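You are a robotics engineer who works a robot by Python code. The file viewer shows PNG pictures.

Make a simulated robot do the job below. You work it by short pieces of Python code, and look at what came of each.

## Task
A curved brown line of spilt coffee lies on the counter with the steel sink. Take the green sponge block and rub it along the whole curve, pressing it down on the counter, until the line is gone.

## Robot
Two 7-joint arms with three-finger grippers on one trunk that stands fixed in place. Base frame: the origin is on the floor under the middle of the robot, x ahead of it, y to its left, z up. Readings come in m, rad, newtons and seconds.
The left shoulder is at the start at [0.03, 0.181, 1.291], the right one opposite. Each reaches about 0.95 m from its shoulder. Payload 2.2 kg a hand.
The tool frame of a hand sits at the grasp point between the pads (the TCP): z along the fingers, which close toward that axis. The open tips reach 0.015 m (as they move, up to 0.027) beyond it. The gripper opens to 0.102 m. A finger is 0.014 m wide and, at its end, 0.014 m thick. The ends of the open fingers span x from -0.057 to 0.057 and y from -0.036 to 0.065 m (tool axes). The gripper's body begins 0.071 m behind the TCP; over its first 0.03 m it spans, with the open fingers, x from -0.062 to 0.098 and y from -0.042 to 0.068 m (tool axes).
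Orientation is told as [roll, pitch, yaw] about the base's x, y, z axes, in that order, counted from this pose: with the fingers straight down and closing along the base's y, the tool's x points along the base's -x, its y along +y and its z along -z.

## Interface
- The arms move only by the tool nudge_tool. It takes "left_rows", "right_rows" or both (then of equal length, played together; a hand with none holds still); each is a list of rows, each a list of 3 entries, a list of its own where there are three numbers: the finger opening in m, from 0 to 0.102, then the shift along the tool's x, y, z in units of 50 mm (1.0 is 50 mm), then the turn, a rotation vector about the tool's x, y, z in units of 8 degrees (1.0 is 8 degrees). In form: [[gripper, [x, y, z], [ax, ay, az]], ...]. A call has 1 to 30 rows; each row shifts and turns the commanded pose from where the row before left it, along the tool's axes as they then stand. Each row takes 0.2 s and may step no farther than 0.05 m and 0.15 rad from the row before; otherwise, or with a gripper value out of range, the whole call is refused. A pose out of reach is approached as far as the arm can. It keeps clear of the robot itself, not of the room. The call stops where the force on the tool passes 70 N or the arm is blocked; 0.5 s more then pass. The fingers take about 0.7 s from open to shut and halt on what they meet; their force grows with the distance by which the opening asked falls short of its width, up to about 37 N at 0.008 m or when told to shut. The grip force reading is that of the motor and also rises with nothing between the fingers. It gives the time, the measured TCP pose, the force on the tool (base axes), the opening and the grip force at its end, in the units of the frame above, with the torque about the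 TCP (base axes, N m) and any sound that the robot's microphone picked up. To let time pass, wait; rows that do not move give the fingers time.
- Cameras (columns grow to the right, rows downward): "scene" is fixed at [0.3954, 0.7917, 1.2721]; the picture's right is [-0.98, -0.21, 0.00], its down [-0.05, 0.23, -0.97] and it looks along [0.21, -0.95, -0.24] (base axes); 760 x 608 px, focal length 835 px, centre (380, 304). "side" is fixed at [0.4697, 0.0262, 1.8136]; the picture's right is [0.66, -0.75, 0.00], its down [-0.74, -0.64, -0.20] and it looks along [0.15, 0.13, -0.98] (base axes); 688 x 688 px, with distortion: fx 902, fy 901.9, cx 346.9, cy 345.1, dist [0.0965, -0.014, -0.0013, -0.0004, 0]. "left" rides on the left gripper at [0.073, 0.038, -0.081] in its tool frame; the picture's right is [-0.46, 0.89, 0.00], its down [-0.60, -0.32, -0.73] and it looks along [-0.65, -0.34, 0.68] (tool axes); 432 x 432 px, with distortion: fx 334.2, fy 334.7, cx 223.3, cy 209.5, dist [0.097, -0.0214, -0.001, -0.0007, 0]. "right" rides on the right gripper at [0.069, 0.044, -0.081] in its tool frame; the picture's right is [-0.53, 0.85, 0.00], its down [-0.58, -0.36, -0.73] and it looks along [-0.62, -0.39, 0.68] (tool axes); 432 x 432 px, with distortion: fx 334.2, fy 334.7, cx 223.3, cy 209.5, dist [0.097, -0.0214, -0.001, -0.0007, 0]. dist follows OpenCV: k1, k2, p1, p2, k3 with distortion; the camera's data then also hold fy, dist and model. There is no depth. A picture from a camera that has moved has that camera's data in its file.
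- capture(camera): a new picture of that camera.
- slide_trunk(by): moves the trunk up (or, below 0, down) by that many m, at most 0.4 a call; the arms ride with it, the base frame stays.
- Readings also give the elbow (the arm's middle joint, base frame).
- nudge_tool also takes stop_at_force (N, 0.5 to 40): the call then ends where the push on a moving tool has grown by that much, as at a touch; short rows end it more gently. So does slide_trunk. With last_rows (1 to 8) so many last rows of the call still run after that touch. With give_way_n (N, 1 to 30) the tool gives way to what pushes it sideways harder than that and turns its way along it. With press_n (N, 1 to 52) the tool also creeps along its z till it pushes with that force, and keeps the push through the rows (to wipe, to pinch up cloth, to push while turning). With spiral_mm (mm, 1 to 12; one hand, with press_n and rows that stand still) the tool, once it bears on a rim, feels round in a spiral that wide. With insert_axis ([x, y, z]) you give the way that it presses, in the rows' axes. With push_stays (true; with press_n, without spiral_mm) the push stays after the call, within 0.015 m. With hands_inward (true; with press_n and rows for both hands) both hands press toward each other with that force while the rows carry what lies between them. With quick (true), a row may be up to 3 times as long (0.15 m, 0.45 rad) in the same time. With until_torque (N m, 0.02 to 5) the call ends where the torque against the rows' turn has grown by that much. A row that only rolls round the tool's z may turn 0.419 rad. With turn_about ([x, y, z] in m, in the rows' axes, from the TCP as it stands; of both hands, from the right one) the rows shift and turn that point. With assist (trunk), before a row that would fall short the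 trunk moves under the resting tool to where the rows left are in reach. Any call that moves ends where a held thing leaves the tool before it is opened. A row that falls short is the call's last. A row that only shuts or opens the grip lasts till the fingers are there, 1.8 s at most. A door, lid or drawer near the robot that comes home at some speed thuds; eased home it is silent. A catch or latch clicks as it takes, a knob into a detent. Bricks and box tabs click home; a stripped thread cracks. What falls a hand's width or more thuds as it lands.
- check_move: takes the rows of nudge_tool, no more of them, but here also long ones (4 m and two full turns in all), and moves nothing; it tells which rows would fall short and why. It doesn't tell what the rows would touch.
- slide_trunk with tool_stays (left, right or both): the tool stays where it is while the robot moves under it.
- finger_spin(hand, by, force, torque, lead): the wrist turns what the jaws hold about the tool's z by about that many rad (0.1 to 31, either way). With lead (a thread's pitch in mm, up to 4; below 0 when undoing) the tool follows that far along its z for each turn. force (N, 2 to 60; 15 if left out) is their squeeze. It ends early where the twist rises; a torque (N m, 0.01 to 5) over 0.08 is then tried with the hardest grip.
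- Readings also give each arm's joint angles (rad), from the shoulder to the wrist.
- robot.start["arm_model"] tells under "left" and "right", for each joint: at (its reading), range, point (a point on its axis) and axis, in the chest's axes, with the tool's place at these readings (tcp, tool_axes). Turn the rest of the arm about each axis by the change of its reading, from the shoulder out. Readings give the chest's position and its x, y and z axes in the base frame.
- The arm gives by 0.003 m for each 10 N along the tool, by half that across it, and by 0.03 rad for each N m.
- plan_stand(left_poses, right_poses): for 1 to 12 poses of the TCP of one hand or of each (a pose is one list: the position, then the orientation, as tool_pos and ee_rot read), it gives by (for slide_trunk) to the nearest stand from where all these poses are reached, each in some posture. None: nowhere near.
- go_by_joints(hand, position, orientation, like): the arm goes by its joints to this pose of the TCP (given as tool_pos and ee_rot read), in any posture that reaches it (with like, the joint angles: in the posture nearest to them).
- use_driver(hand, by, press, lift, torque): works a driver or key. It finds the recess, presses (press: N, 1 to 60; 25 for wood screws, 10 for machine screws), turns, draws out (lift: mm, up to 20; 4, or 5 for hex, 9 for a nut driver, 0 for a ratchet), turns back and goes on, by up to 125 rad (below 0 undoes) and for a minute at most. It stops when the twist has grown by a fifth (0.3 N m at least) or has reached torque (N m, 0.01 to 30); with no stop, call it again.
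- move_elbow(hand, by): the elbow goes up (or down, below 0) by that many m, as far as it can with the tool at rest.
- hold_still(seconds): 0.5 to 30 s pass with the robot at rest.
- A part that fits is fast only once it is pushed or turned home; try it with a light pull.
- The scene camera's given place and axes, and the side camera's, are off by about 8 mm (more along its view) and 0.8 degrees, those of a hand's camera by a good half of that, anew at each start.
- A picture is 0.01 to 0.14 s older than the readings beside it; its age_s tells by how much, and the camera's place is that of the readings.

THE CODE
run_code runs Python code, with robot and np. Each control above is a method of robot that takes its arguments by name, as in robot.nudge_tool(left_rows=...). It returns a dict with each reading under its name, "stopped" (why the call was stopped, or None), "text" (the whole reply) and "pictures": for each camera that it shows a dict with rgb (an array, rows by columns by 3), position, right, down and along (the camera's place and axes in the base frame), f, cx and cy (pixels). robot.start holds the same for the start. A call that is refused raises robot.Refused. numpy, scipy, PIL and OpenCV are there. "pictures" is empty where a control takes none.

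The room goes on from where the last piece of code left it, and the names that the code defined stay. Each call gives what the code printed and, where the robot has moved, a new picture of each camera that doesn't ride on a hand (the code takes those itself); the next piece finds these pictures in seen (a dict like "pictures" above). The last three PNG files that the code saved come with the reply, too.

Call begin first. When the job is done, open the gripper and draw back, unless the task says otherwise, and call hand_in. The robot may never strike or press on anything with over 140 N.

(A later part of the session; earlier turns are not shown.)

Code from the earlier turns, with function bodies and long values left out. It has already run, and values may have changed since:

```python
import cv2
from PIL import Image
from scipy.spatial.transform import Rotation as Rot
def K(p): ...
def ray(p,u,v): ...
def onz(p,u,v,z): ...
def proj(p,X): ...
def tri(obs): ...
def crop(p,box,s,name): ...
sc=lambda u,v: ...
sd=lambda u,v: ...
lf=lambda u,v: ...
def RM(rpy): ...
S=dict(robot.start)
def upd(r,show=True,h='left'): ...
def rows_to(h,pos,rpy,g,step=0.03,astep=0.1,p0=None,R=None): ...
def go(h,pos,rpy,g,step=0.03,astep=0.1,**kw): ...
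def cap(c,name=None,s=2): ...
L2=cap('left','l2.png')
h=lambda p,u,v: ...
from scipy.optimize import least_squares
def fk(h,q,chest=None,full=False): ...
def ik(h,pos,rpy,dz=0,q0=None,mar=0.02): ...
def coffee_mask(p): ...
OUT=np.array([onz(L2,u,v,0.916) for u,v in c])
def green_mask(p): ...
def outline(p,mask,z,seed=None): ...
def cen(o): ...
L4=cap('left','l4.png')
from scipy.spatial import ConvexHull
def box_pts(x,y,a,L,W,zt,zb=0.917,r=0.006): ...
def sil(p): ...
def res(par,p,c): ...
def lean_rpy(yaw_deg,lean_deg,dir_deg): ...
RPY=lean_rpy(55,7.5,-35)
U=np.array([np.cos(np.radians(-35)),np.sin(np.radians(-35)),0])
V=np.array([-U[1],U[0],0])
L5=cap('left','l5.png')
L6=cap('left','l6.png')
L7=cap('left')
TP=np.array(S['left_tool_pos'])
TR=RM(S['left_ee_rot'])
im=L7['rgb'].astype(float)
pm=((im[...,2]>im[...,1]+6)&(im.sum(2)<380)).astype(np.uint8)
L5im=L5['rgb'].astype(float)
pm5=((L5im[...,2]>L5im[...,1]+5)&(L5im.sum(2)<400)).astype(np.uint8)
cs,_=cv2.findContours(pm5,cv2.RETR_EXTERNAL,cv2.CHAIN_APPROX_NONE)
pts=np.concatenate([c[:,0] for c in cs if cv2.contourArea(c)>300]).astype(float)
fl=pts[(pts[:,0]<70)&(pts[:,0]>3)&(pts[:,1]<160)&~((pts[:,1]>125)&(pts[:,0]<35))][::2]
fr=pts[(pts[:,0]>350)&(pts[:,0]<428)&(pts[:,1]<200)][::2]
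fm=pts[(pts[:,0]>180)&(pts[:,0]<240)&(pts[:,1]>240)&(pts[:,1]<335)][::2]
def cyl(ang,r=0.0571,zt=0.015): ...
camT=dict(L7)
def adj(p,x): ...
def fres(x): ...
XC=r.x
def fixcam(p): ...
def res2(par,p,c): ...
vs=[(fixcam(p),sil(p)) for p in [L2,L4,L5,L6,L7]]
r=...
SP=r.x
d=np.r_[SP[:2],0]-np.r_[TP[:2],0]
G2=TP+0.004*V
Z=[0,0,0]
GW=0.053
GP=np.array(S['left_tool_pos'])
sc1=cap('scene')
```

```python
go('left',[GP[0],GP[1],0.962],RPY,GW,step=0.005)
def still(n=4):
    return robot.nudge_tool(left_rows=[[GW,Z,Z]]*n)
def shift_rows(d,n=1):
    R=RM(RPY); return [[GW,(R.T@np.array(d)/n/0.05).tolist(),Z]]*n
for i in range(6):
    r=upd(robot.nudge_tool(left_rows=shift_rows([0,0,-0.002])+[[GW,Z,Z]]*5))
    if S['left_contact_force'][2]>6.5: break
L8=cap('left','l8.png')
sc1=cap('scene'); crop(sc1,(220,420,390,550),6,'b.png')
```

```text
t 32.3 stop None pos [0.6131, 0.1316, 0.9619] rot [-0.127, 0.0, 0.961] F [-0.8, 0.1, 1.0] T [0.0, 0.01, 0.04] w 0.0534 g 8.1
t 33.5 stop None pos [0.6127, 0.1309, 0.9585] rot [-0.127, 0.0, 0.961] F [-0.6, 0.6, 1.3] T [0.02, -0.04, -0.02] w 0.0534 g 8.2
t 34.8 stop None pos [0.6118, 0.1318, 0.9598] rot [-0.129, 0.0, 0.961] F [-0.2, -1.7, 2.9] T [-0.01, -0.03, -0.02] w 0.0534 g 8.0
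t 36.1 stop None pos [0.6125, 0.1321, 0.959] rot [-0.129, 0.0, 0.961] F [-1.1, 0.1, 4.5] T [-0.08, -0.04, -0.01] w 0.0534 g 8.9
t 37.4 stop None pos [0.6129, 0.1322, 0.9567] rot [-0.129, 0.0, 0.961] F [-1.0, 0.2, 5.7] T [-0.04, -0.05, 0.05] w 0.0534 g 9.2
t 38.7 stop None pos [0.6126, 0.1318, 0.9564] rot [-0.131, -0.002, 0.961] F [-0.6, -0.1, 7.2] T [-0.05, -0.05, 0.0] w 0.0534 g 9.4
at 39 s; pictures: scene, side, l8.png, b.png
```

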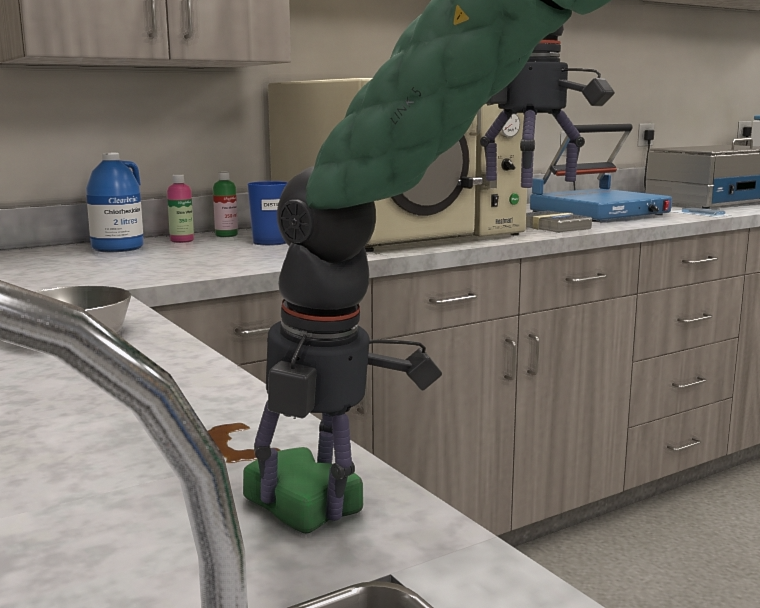

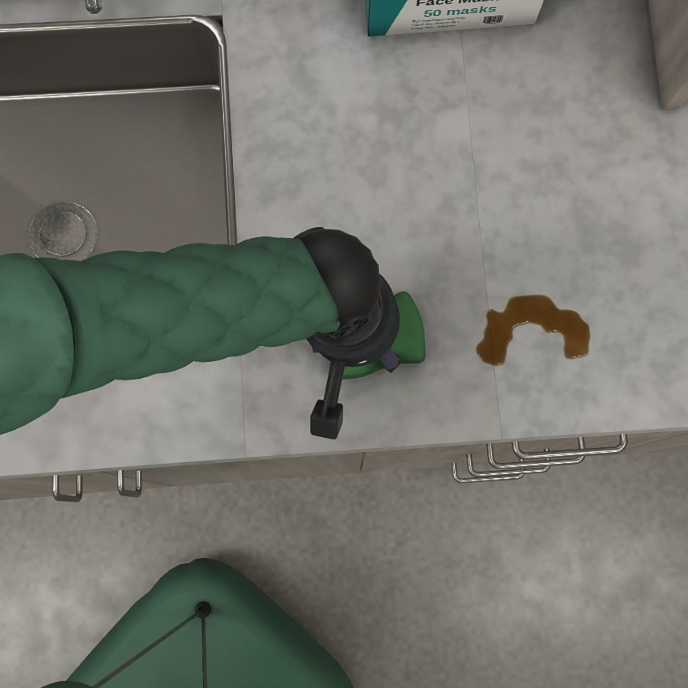

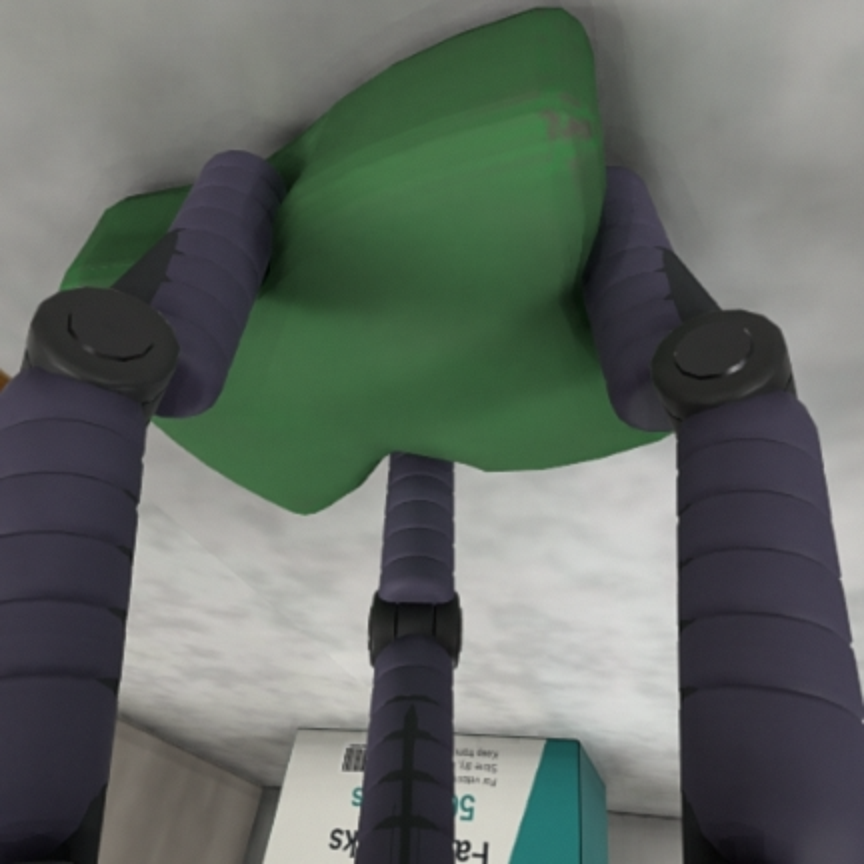

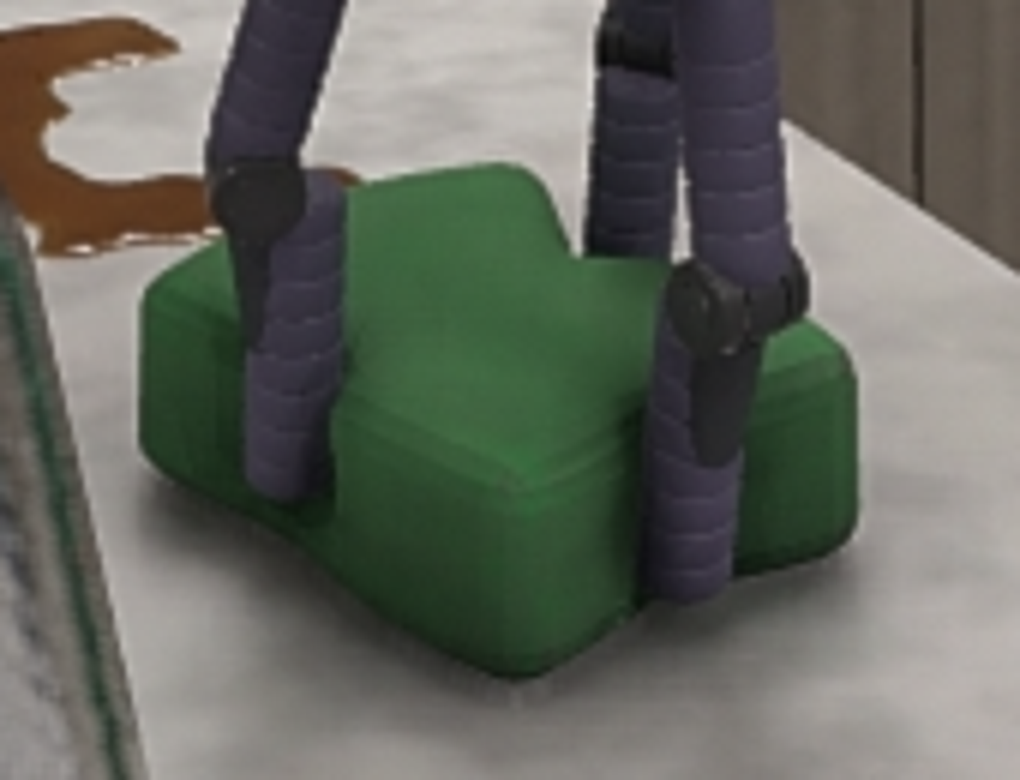

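```python
CL=np.array([[0.668,0.018],[0.680,0.025],[0.696,0.030],[0.715,0.037],[0.738,0.035],[0.753,0.019],[0.758,0.001],[0.761,-0.019],[0.753,-0.033],[0.740,-0.042],[0.728,-0.048]])
SH=np.array([0.03,0.181])
def tcp_of(c,rmax=0.743):
    p=np.array(c)-0.010*U[:2]; d=p-SH; n=np.linalg.norm(d)
    return SH+d*min(1,rmax/n)
def resample(P,step):
    P=np.array(P); s=np.r_[0,np.cumsum(np.linalg.norm(np.diff(P,axis=0),axis=1))]
    t=np.linspace(0,s[-1],int(np.ceil(s[-1]/step))+1)
    return np.c_[np.interp(t,s,P[:,0]),np.interp(t,s,P[:,1])]
PATH=resample([tcp_of(c) for c in CL],0.007); print(len(PATH),PATH.round(3).tolist())
def path_rows(P):
    R=RM(RPY); return [[GW,(R.T@np.r_[d,0]/0.05).tolist(),Z] for d in np.diff(P,axis=0)]
DOWN=(RM(RPY).T@np.array([0,0,-1.])).tolist()
upd(robot.nudge_tool(left_rows=shift_rows([0,0,0.03],4)))
go('left',[*PATH[0],0.982],RPY,GW,step=0.02)
print(robot.check_move(left_rows=shift_rows([0,0,-0.027])+path_rows(PATH))['text'])
go('left',[*PATH[0],0.958],RPY,GW,step=0.004,stop_at_force=8)
upd(robot.nudge_tool(left_rows=[[GW,Z,Z]]*5,press_n=6.5,insert_axis=DOWN))
sc1=cap('scene'); crop(sc1,(170,380,340,510),6,'a.png')
r=upd(robot.nudge_tool(left_rows=path_rows(PATH),press_n=6.5,insert_axis=DOWN)); print(r['text'])
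L9=cap('left','l9.png')
```

```text
27 [[0.66, 0.024], [0.666, 0.027], [0.672, 0.031], [0.678, 0.033], [0.685, 0.035], [0.691, 0.037], [0.697, 0.039], [0.704, 0.042], [0.71, 0.042], [0.717, 0.042], [0.724, 0.041], [0.73, 0.04], [0.735, 0.035], [0.74, 0.03], [0.744, 0.025], [0.746, 0.019], [0.748, 0.012], [0.75, 0.005], [0.749, -0.001], [0.748, -0.008], [0.747, -0.015], [0.745, -0.021], [0.743, -0.028], [0.737, -0.032], [0.732, -0.036], [0.726, -0.039], [0.72, -0.042]]
t 39.9 stop None pos [0.6124, 0.1319, 0.9813] rot [-0.128, 0.001, 0.963] F [-0.8, -1.1, 0.6] T [0.01, 0.0, -0.02] w 0.053 g 7.8
t 42.4 stop None pos [0.6616, 0.0251, 0.9819] rot [-0.134, 0.003, 0.962] F [-0.6, 0.2, -0.6] T [0.0, 0.02, 0.01] w 0.053 g 7.0
every row is in reach
t 44.2 stop None pos [0.6585, 0.0227, 0.9602] rot [-0.129, -0.004, 0.964] F [-1.1, 0.5, 2.9] T [-0.04, -0.01, -0.01] w 0.0532 g 8.3
t 45.3 stop None pos [0.6592, 0.0232, 0.9578] rot [-0.129, -0.004, 0.964] F [-0.3, -0.5, 4.7] T [-0.07, -0.07, -0.01] w 0.0532 g 8.8
t 51.1 stop None pos [0.7213, -0.0437, 0.9553] rot [-0.134, -0.009, 0.961] F [3.0, 1.6, 6.6] T [0.07, -0.13, 0.04] w 0.0532 g 8.7
clock: 51.1
left_tool_pos: [0.7213, -0.0437, 0.9553]
left_ee_rot: [-0.134, -0.009, 0.961]
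left_contact_force: [3.0, 1.6, 6.6]
left_ft_torque: [0.07, -0.13, 0.04]
left_grip_width: 0.0532
left_grasp_force: 8.7
left_joint angles: [-0.283, 1.295, 0.016, 0.787, -0.354, 1.033, 1.407]
left_elbow: [0.3893, 0.1048, 1.2857]
right_tool_pos: [0.4574, -0.3014, 1.1817]
right_ee_rot: [0.002, 0.001, -0.001]
right_contact_force: [0.3, 0.6, -0.2]
right_ft_torque: [0.0, -0.03, -0.01]
right_grip_width: 0.0995
right_grasp_force: 0.0
right_joint angles: [0.084, 0.169, -0.019, 1.874, -0.389, 1.117, 0.087]
right_elbow: [0.1279, -0.3118, 1.5313]
left joints allow a turn about the tool's z of: [4.363, -1.571]
trunk travel left (down, up): [-0.277, 0.263]
chest position: [0.0046, -0.0015, 1.1921]
chest axes: [[1.0, 0.0, -0.0033], [0.0, 1.0, 0.0009], [0.0033, -0.0009, 1.0]]
at 51 s; pictures: scene, side, a.png, l9.png
```

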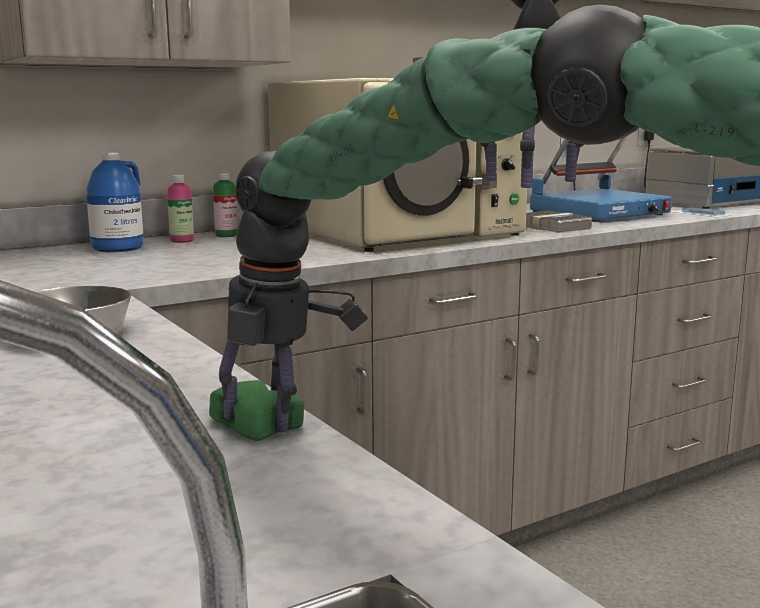

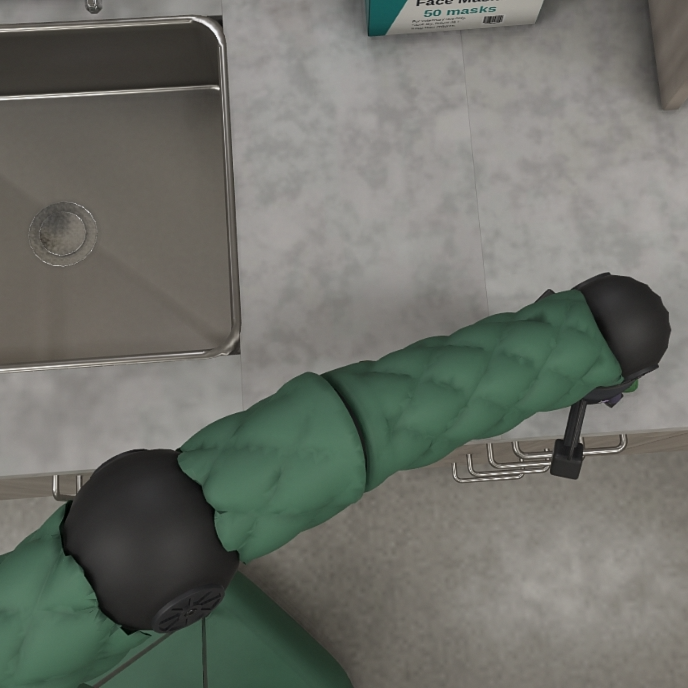

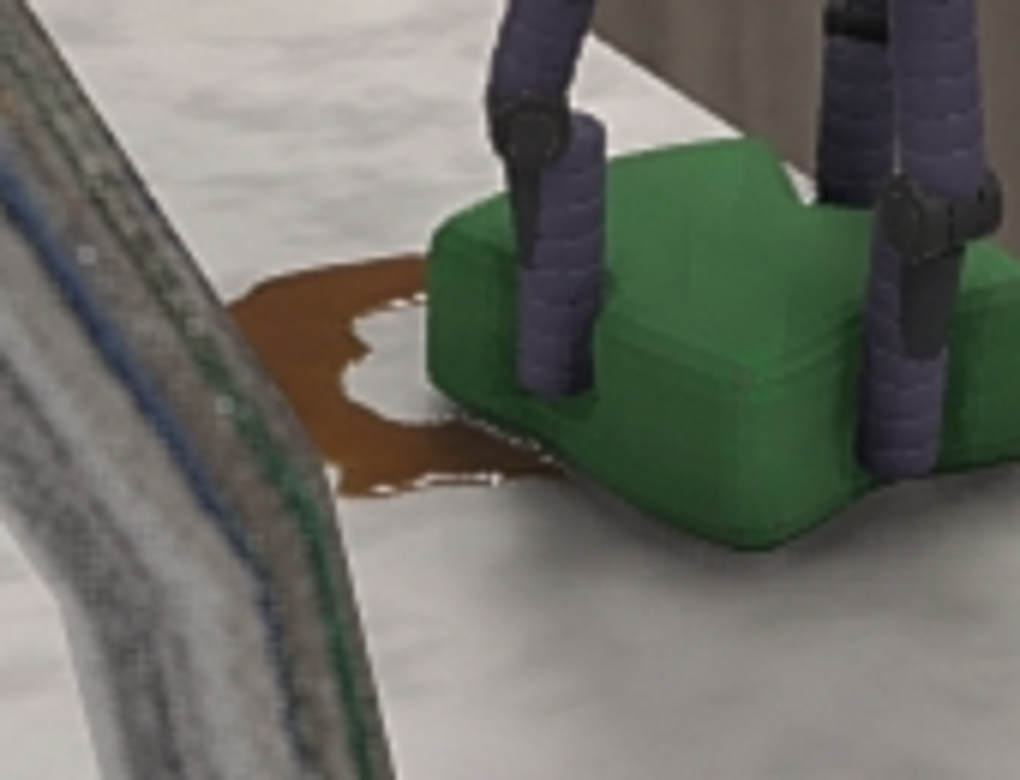

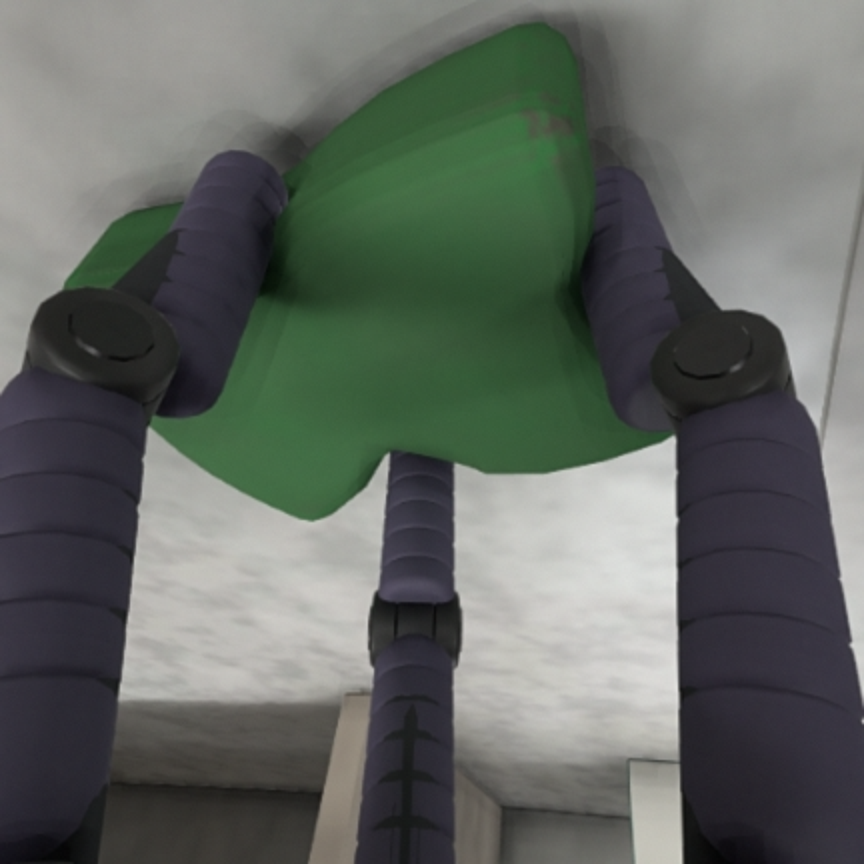

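```python
r=upd(robot.nudge_tool(left_rows=path_rows(PATH[::-1]),press_n=6.5,insert_axis=DOWN))
upd(robot.nudge_tool(left_rows=shift_rows([0,0,0.035],5)))
go('left',[GP[0]-0.01,GP[1]+0.005,1.0],RPY,GW,step=0.02)
sd1=cap('side'); crop(sd1,(430,230,660,430),4,'a.png')
sc1=cap('scene'); crop(sc1,(170,380,400,550),4,'b.png')
L9=cap('left','l9.png')
```

```text
t 56.8 stop None pos [0.6616, 0.0225, 0.9538] rot [-0.133, -0.007, 0.962] F [2.6, 2.1, 7.1] T [0.02, -0.11, 0.07] w 0.0532 g 9.2
t 58.2 stop None pos [0.658, 0.0235, 0.9852] rot [-0.126, -0.003, 0.964] F [0.0, -0.6, -0.5] T [0.02, -0.03, 0.01] w 0.0527 g 6.9
t 60.1 stop None pos [0.6042, 0.1365, 1.0] rot [-0.128, 0.001, 0.953] F [-0.4, 0.1, -0.8] T [0.01, 0.01, -0.02] w 0.0527 g 7.5
at 60 s; pictures: scene, side, a.png, b.png, l9.png
```

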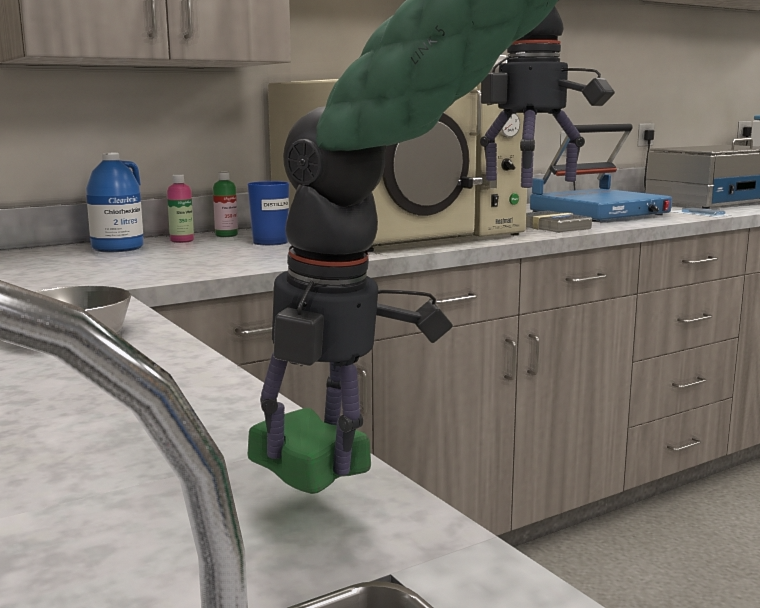

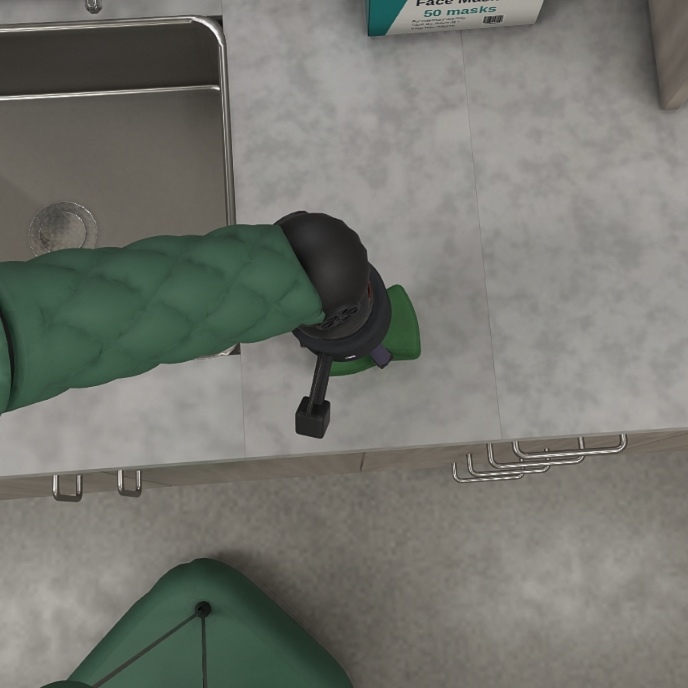

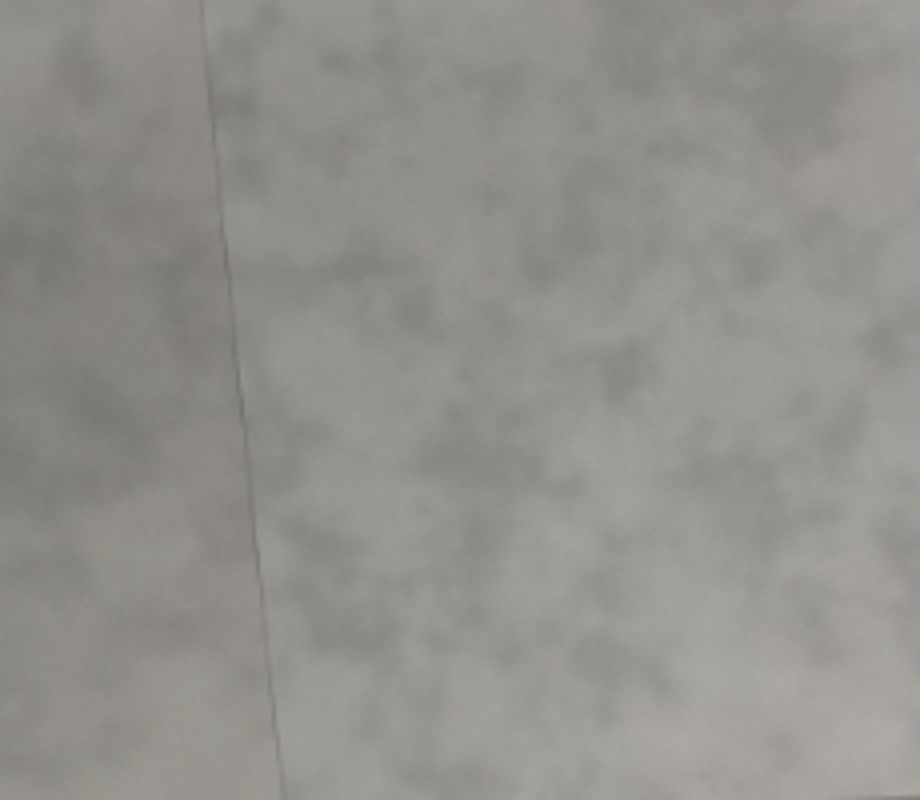

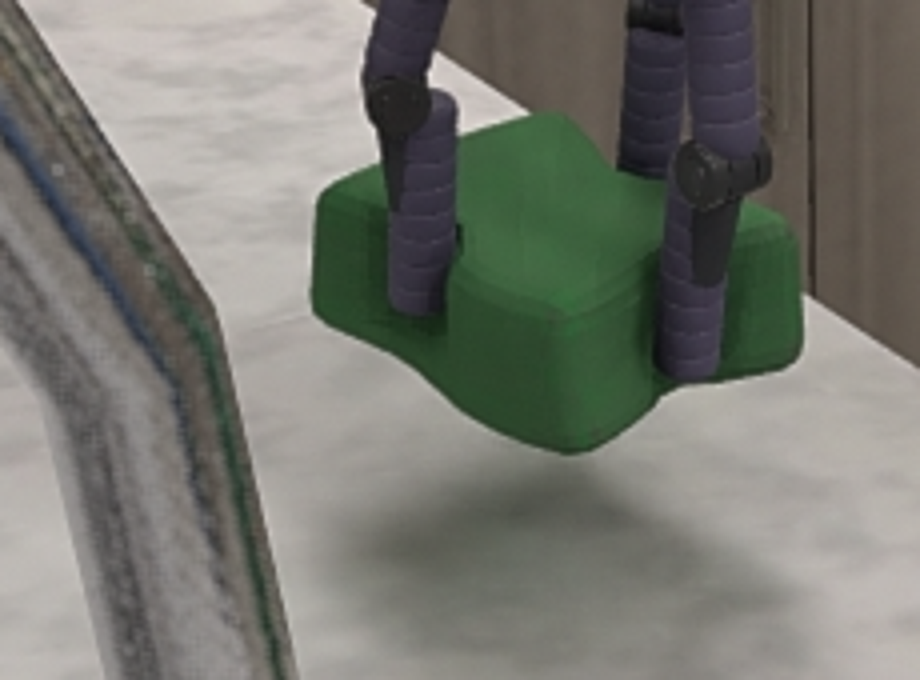

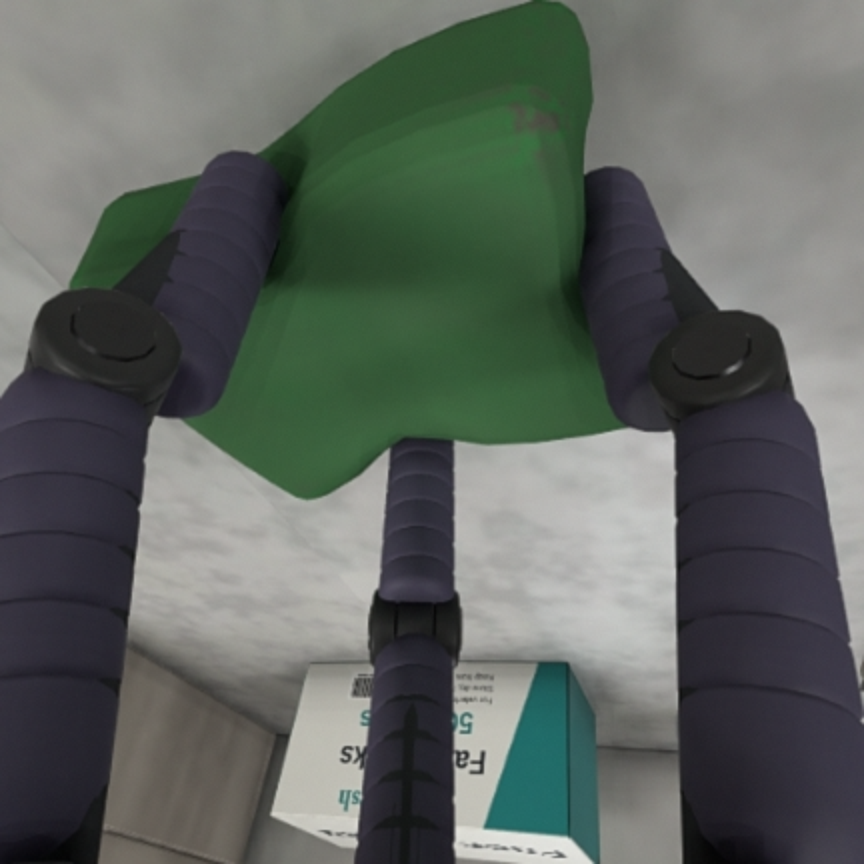

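```python
go('left',[GP[0],GP[1],0.975],RPY,GW,step=0.01)
go('left',[GP[0],GP[1],0.958],RPY,GW,step=0.003,stop_at_force=5)
upd(robot.nudge_tool(left_rows=[[w,Z,Z] for w in [0.062,0.07,0.078,0.086,0.094,0.102,0.102,0.102]]))
p=np.array(S['left_tool_pos'])
go('left',p+[0,0,0.075],RPY,0.102,step=0.012)
go('left',[0.66,0.06,1.05],[0,0,np.radians(-5)],0.102,astep=0.12)
L10=cap('left','l10.png')
def chroma(p,s=1.2):
    im=cv2.GaussianBlur(p['rgb'].astype(np.float32),(0,0),s); return im[...,0]-im[...,2]
for name,p in [('side',sd1),('hand',L10)]:
    uv=proj(p,OUT+[0.003,0,0.003]); m=np.zeros(p['rgb'].shape[:2],np.uint8); cv2.fillPoly(m,[uv.round().astype(np.int32)],1)
    ring=cv2.dilate(m,np.ones((31,31),np.uint8))-m; c=chroma(p)
    print(name,'R-B inside mean/max',c[m>0].mean(),c[m>0].max(),'around',c[ring>0].mean(),c[ring>0].max())
c=chroma(L10); v=np.clip((c-np.median(c))*12+128,0,255).astype(np.uint8); v=cv2.cvtColor(cv2.resize(v,(864,864)),cv2.COLOR_GRAY2RGB)
cv2.polylines(v,[(uv*2).round().astype(np.int32)],True,(255,0,0),1); Image.fromarray(v).save('c.png')
```

```text
t 61.2 stop None pos [0.6126, 0.1311, 0.9744] rot [-0.136, -0.001, 0.963] F [0.2, 0.5, 0.0] T [0.02, 0.0, -0.04] w 0.0527 g 6.9
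t 63.0 stop None pos [0.6116, 0.1328, 0.9583] rot [-0.133, 0.003, 0.96] F [0.6, -0.3, 2.6] T [-0.02, -0.03, -0.02] w 0.0532 g 8.3
t 65.1 stop None pos [0.6129, 0.1324, 0.9574] rot [-0.128, 0.006, 0.961] F [-0.6, -0.3, 0.7] T [0.02, 0.04, 0.0] w 0.1002 g 0.0
t 67.0 stop None pos [0.6122, 0.132, 1.0337] rot [-0.13, -0.002, 0.96] F [0.9, -0.6, -0.2] T [0.02, -0.02, 0.0] w 0.1002 g 0.1
t 69.2 stop None pos [0.6602, 0.0583, 1.0499] rot [-0.001, -0.005, -0.092] F [-0.2, -0.6, -0.8] T [0.01, -0.03, 0.0] w 0.1002 g 0.1
side R-B inside mean/max 5.3709507 7.3142242 around 5.5026283 8.035873
hand R-B inside mean/max 4.1672845 6.3977966 around 4.4218407 7.2434387
at 69 s; pictures: scene, side, l10.png, c.png
```

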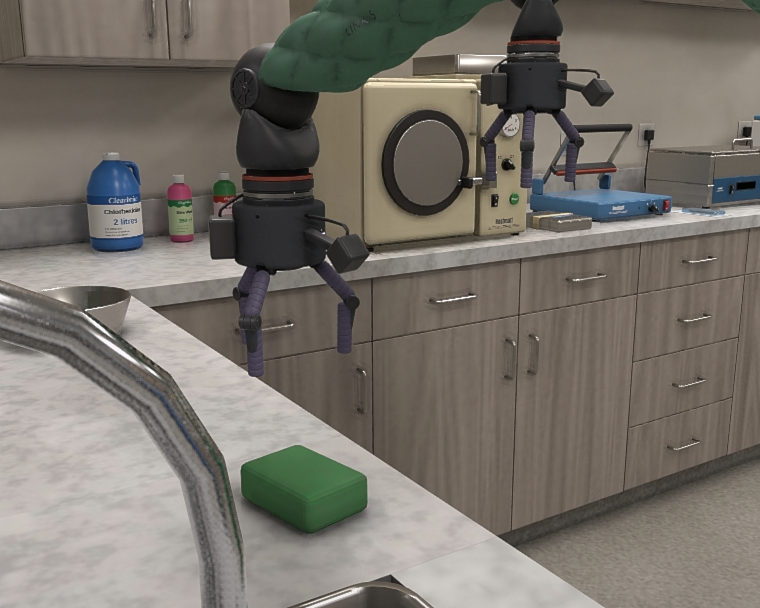

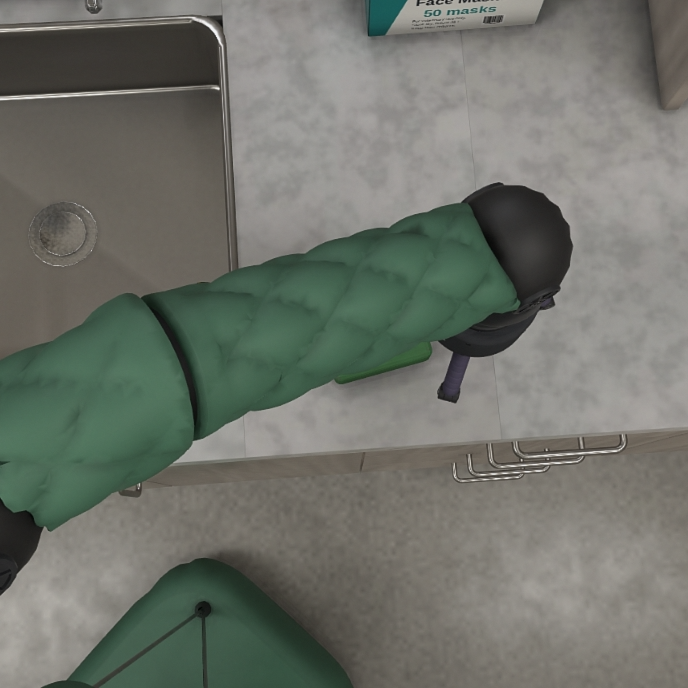

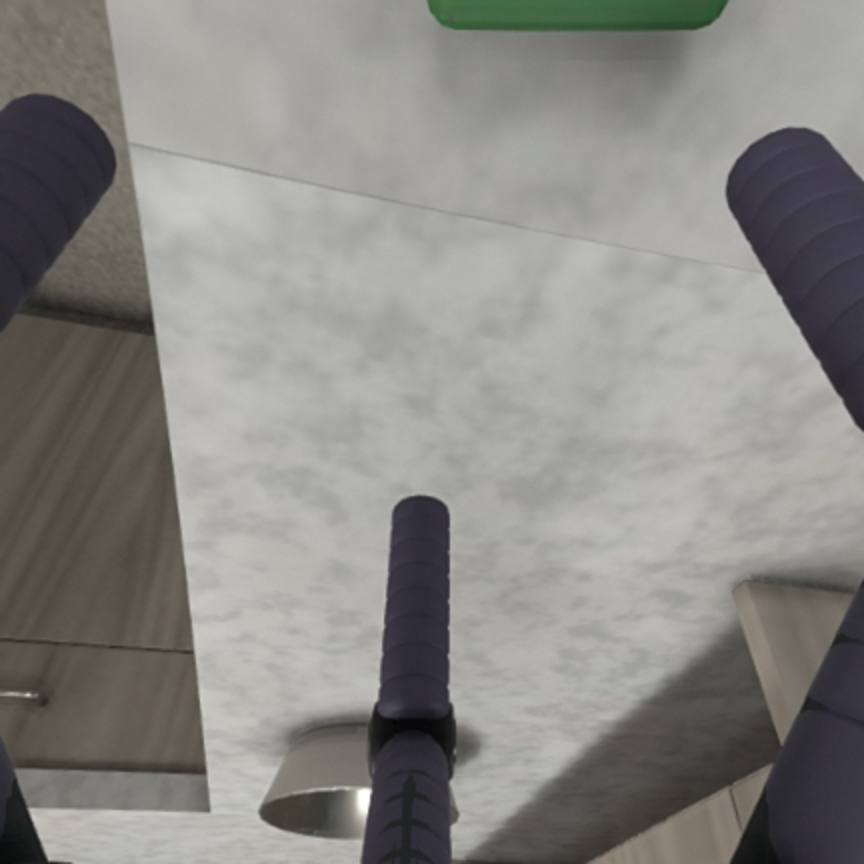

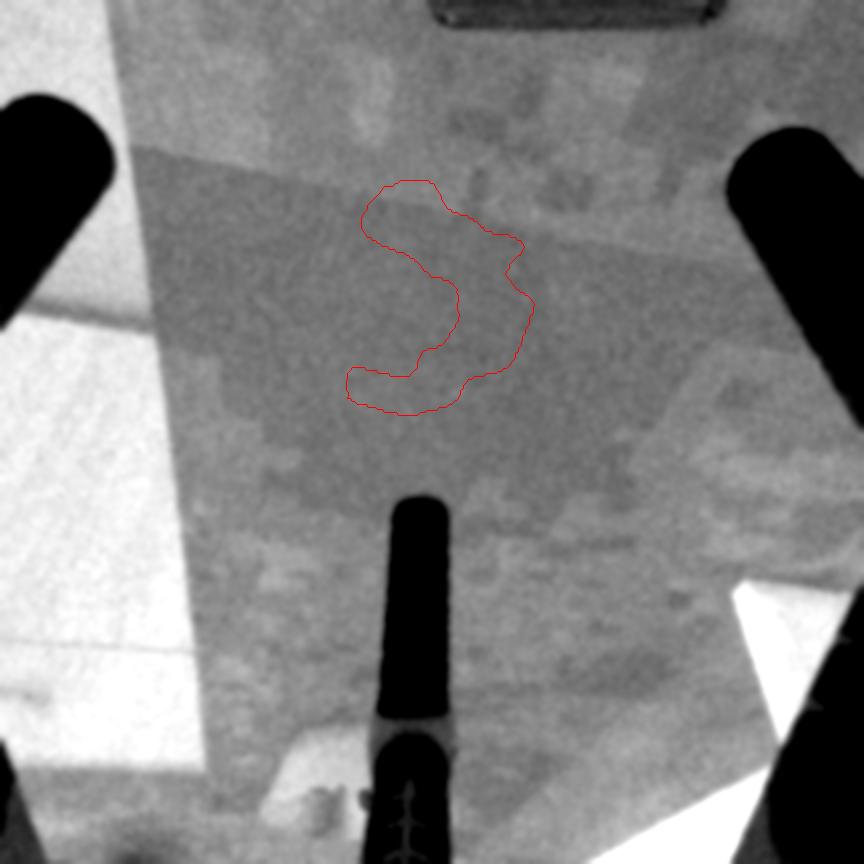

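```python
go('left',[0.62,0.12,1.12],[0,0,0],0.102)
upd(robot.slide_trunk(by=0.10))
go('left',[0.48,0.30,1.22],[0,0,0],0.102)
upd(robot.hold_still(seconds=1.0))
```

```text
t 70.5 stop None pos [0.6187, 0.1214, 1.1195] rot [0.002, -0.001, 0.002] F [-0.2, 1.1, -0.2] T [-0.02, -0.03, 0.06] w 0.1002 g 0.1
t 72.4 stop None pos [0.6188, 0.1215, 1.2178] rot [0.004, -0.002, 0.005] F [-1.0, 0.1, -0.3] T [-0.04, -0.03, 0.02] w 0.1002 g 0.0
t 75.0 stop None pos [0.4821, 0.3017, 1.2214] rot [-0.002, 0.001, -0.005] F [0.3, 0.5, -0.4] T [-0.04, 0.01, -0.01] w 0.1002 g 0.1
t 76.0 stop None pos [0.4807, 0.3002, 1.2219] rot [-0.002, 0.002, -0.005] F [1.2, 0.0, 0.1] T [-0.04, 0.0, -0.01] w 0.1002 g 0.1
at 76 s; pictures: scene, side
```

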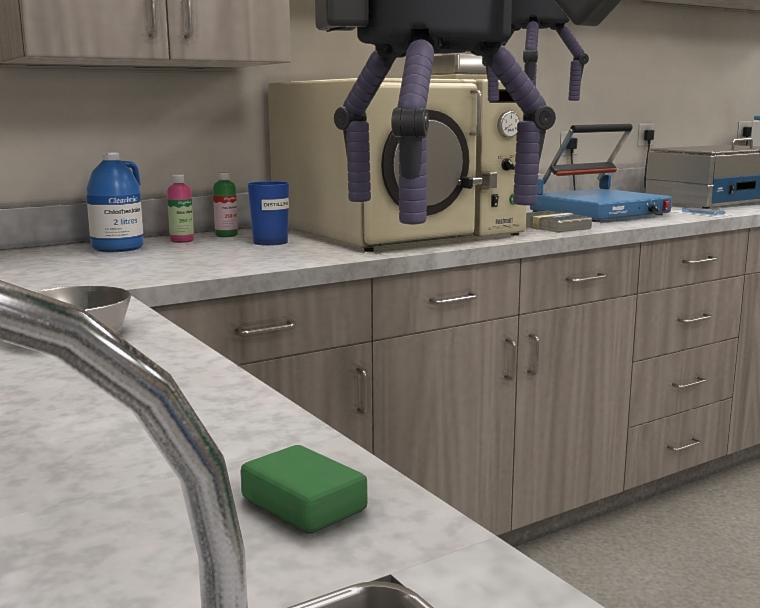

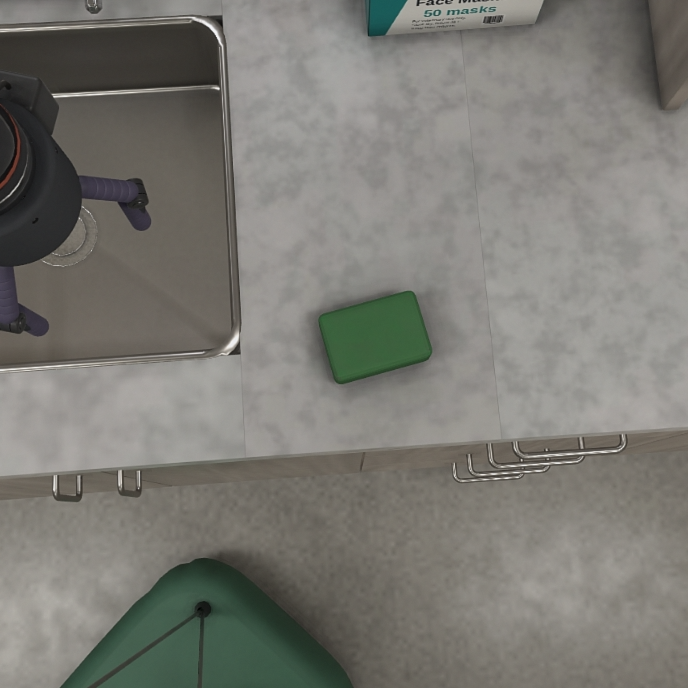

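Request:
hand_in()

```text
Handed in.
```

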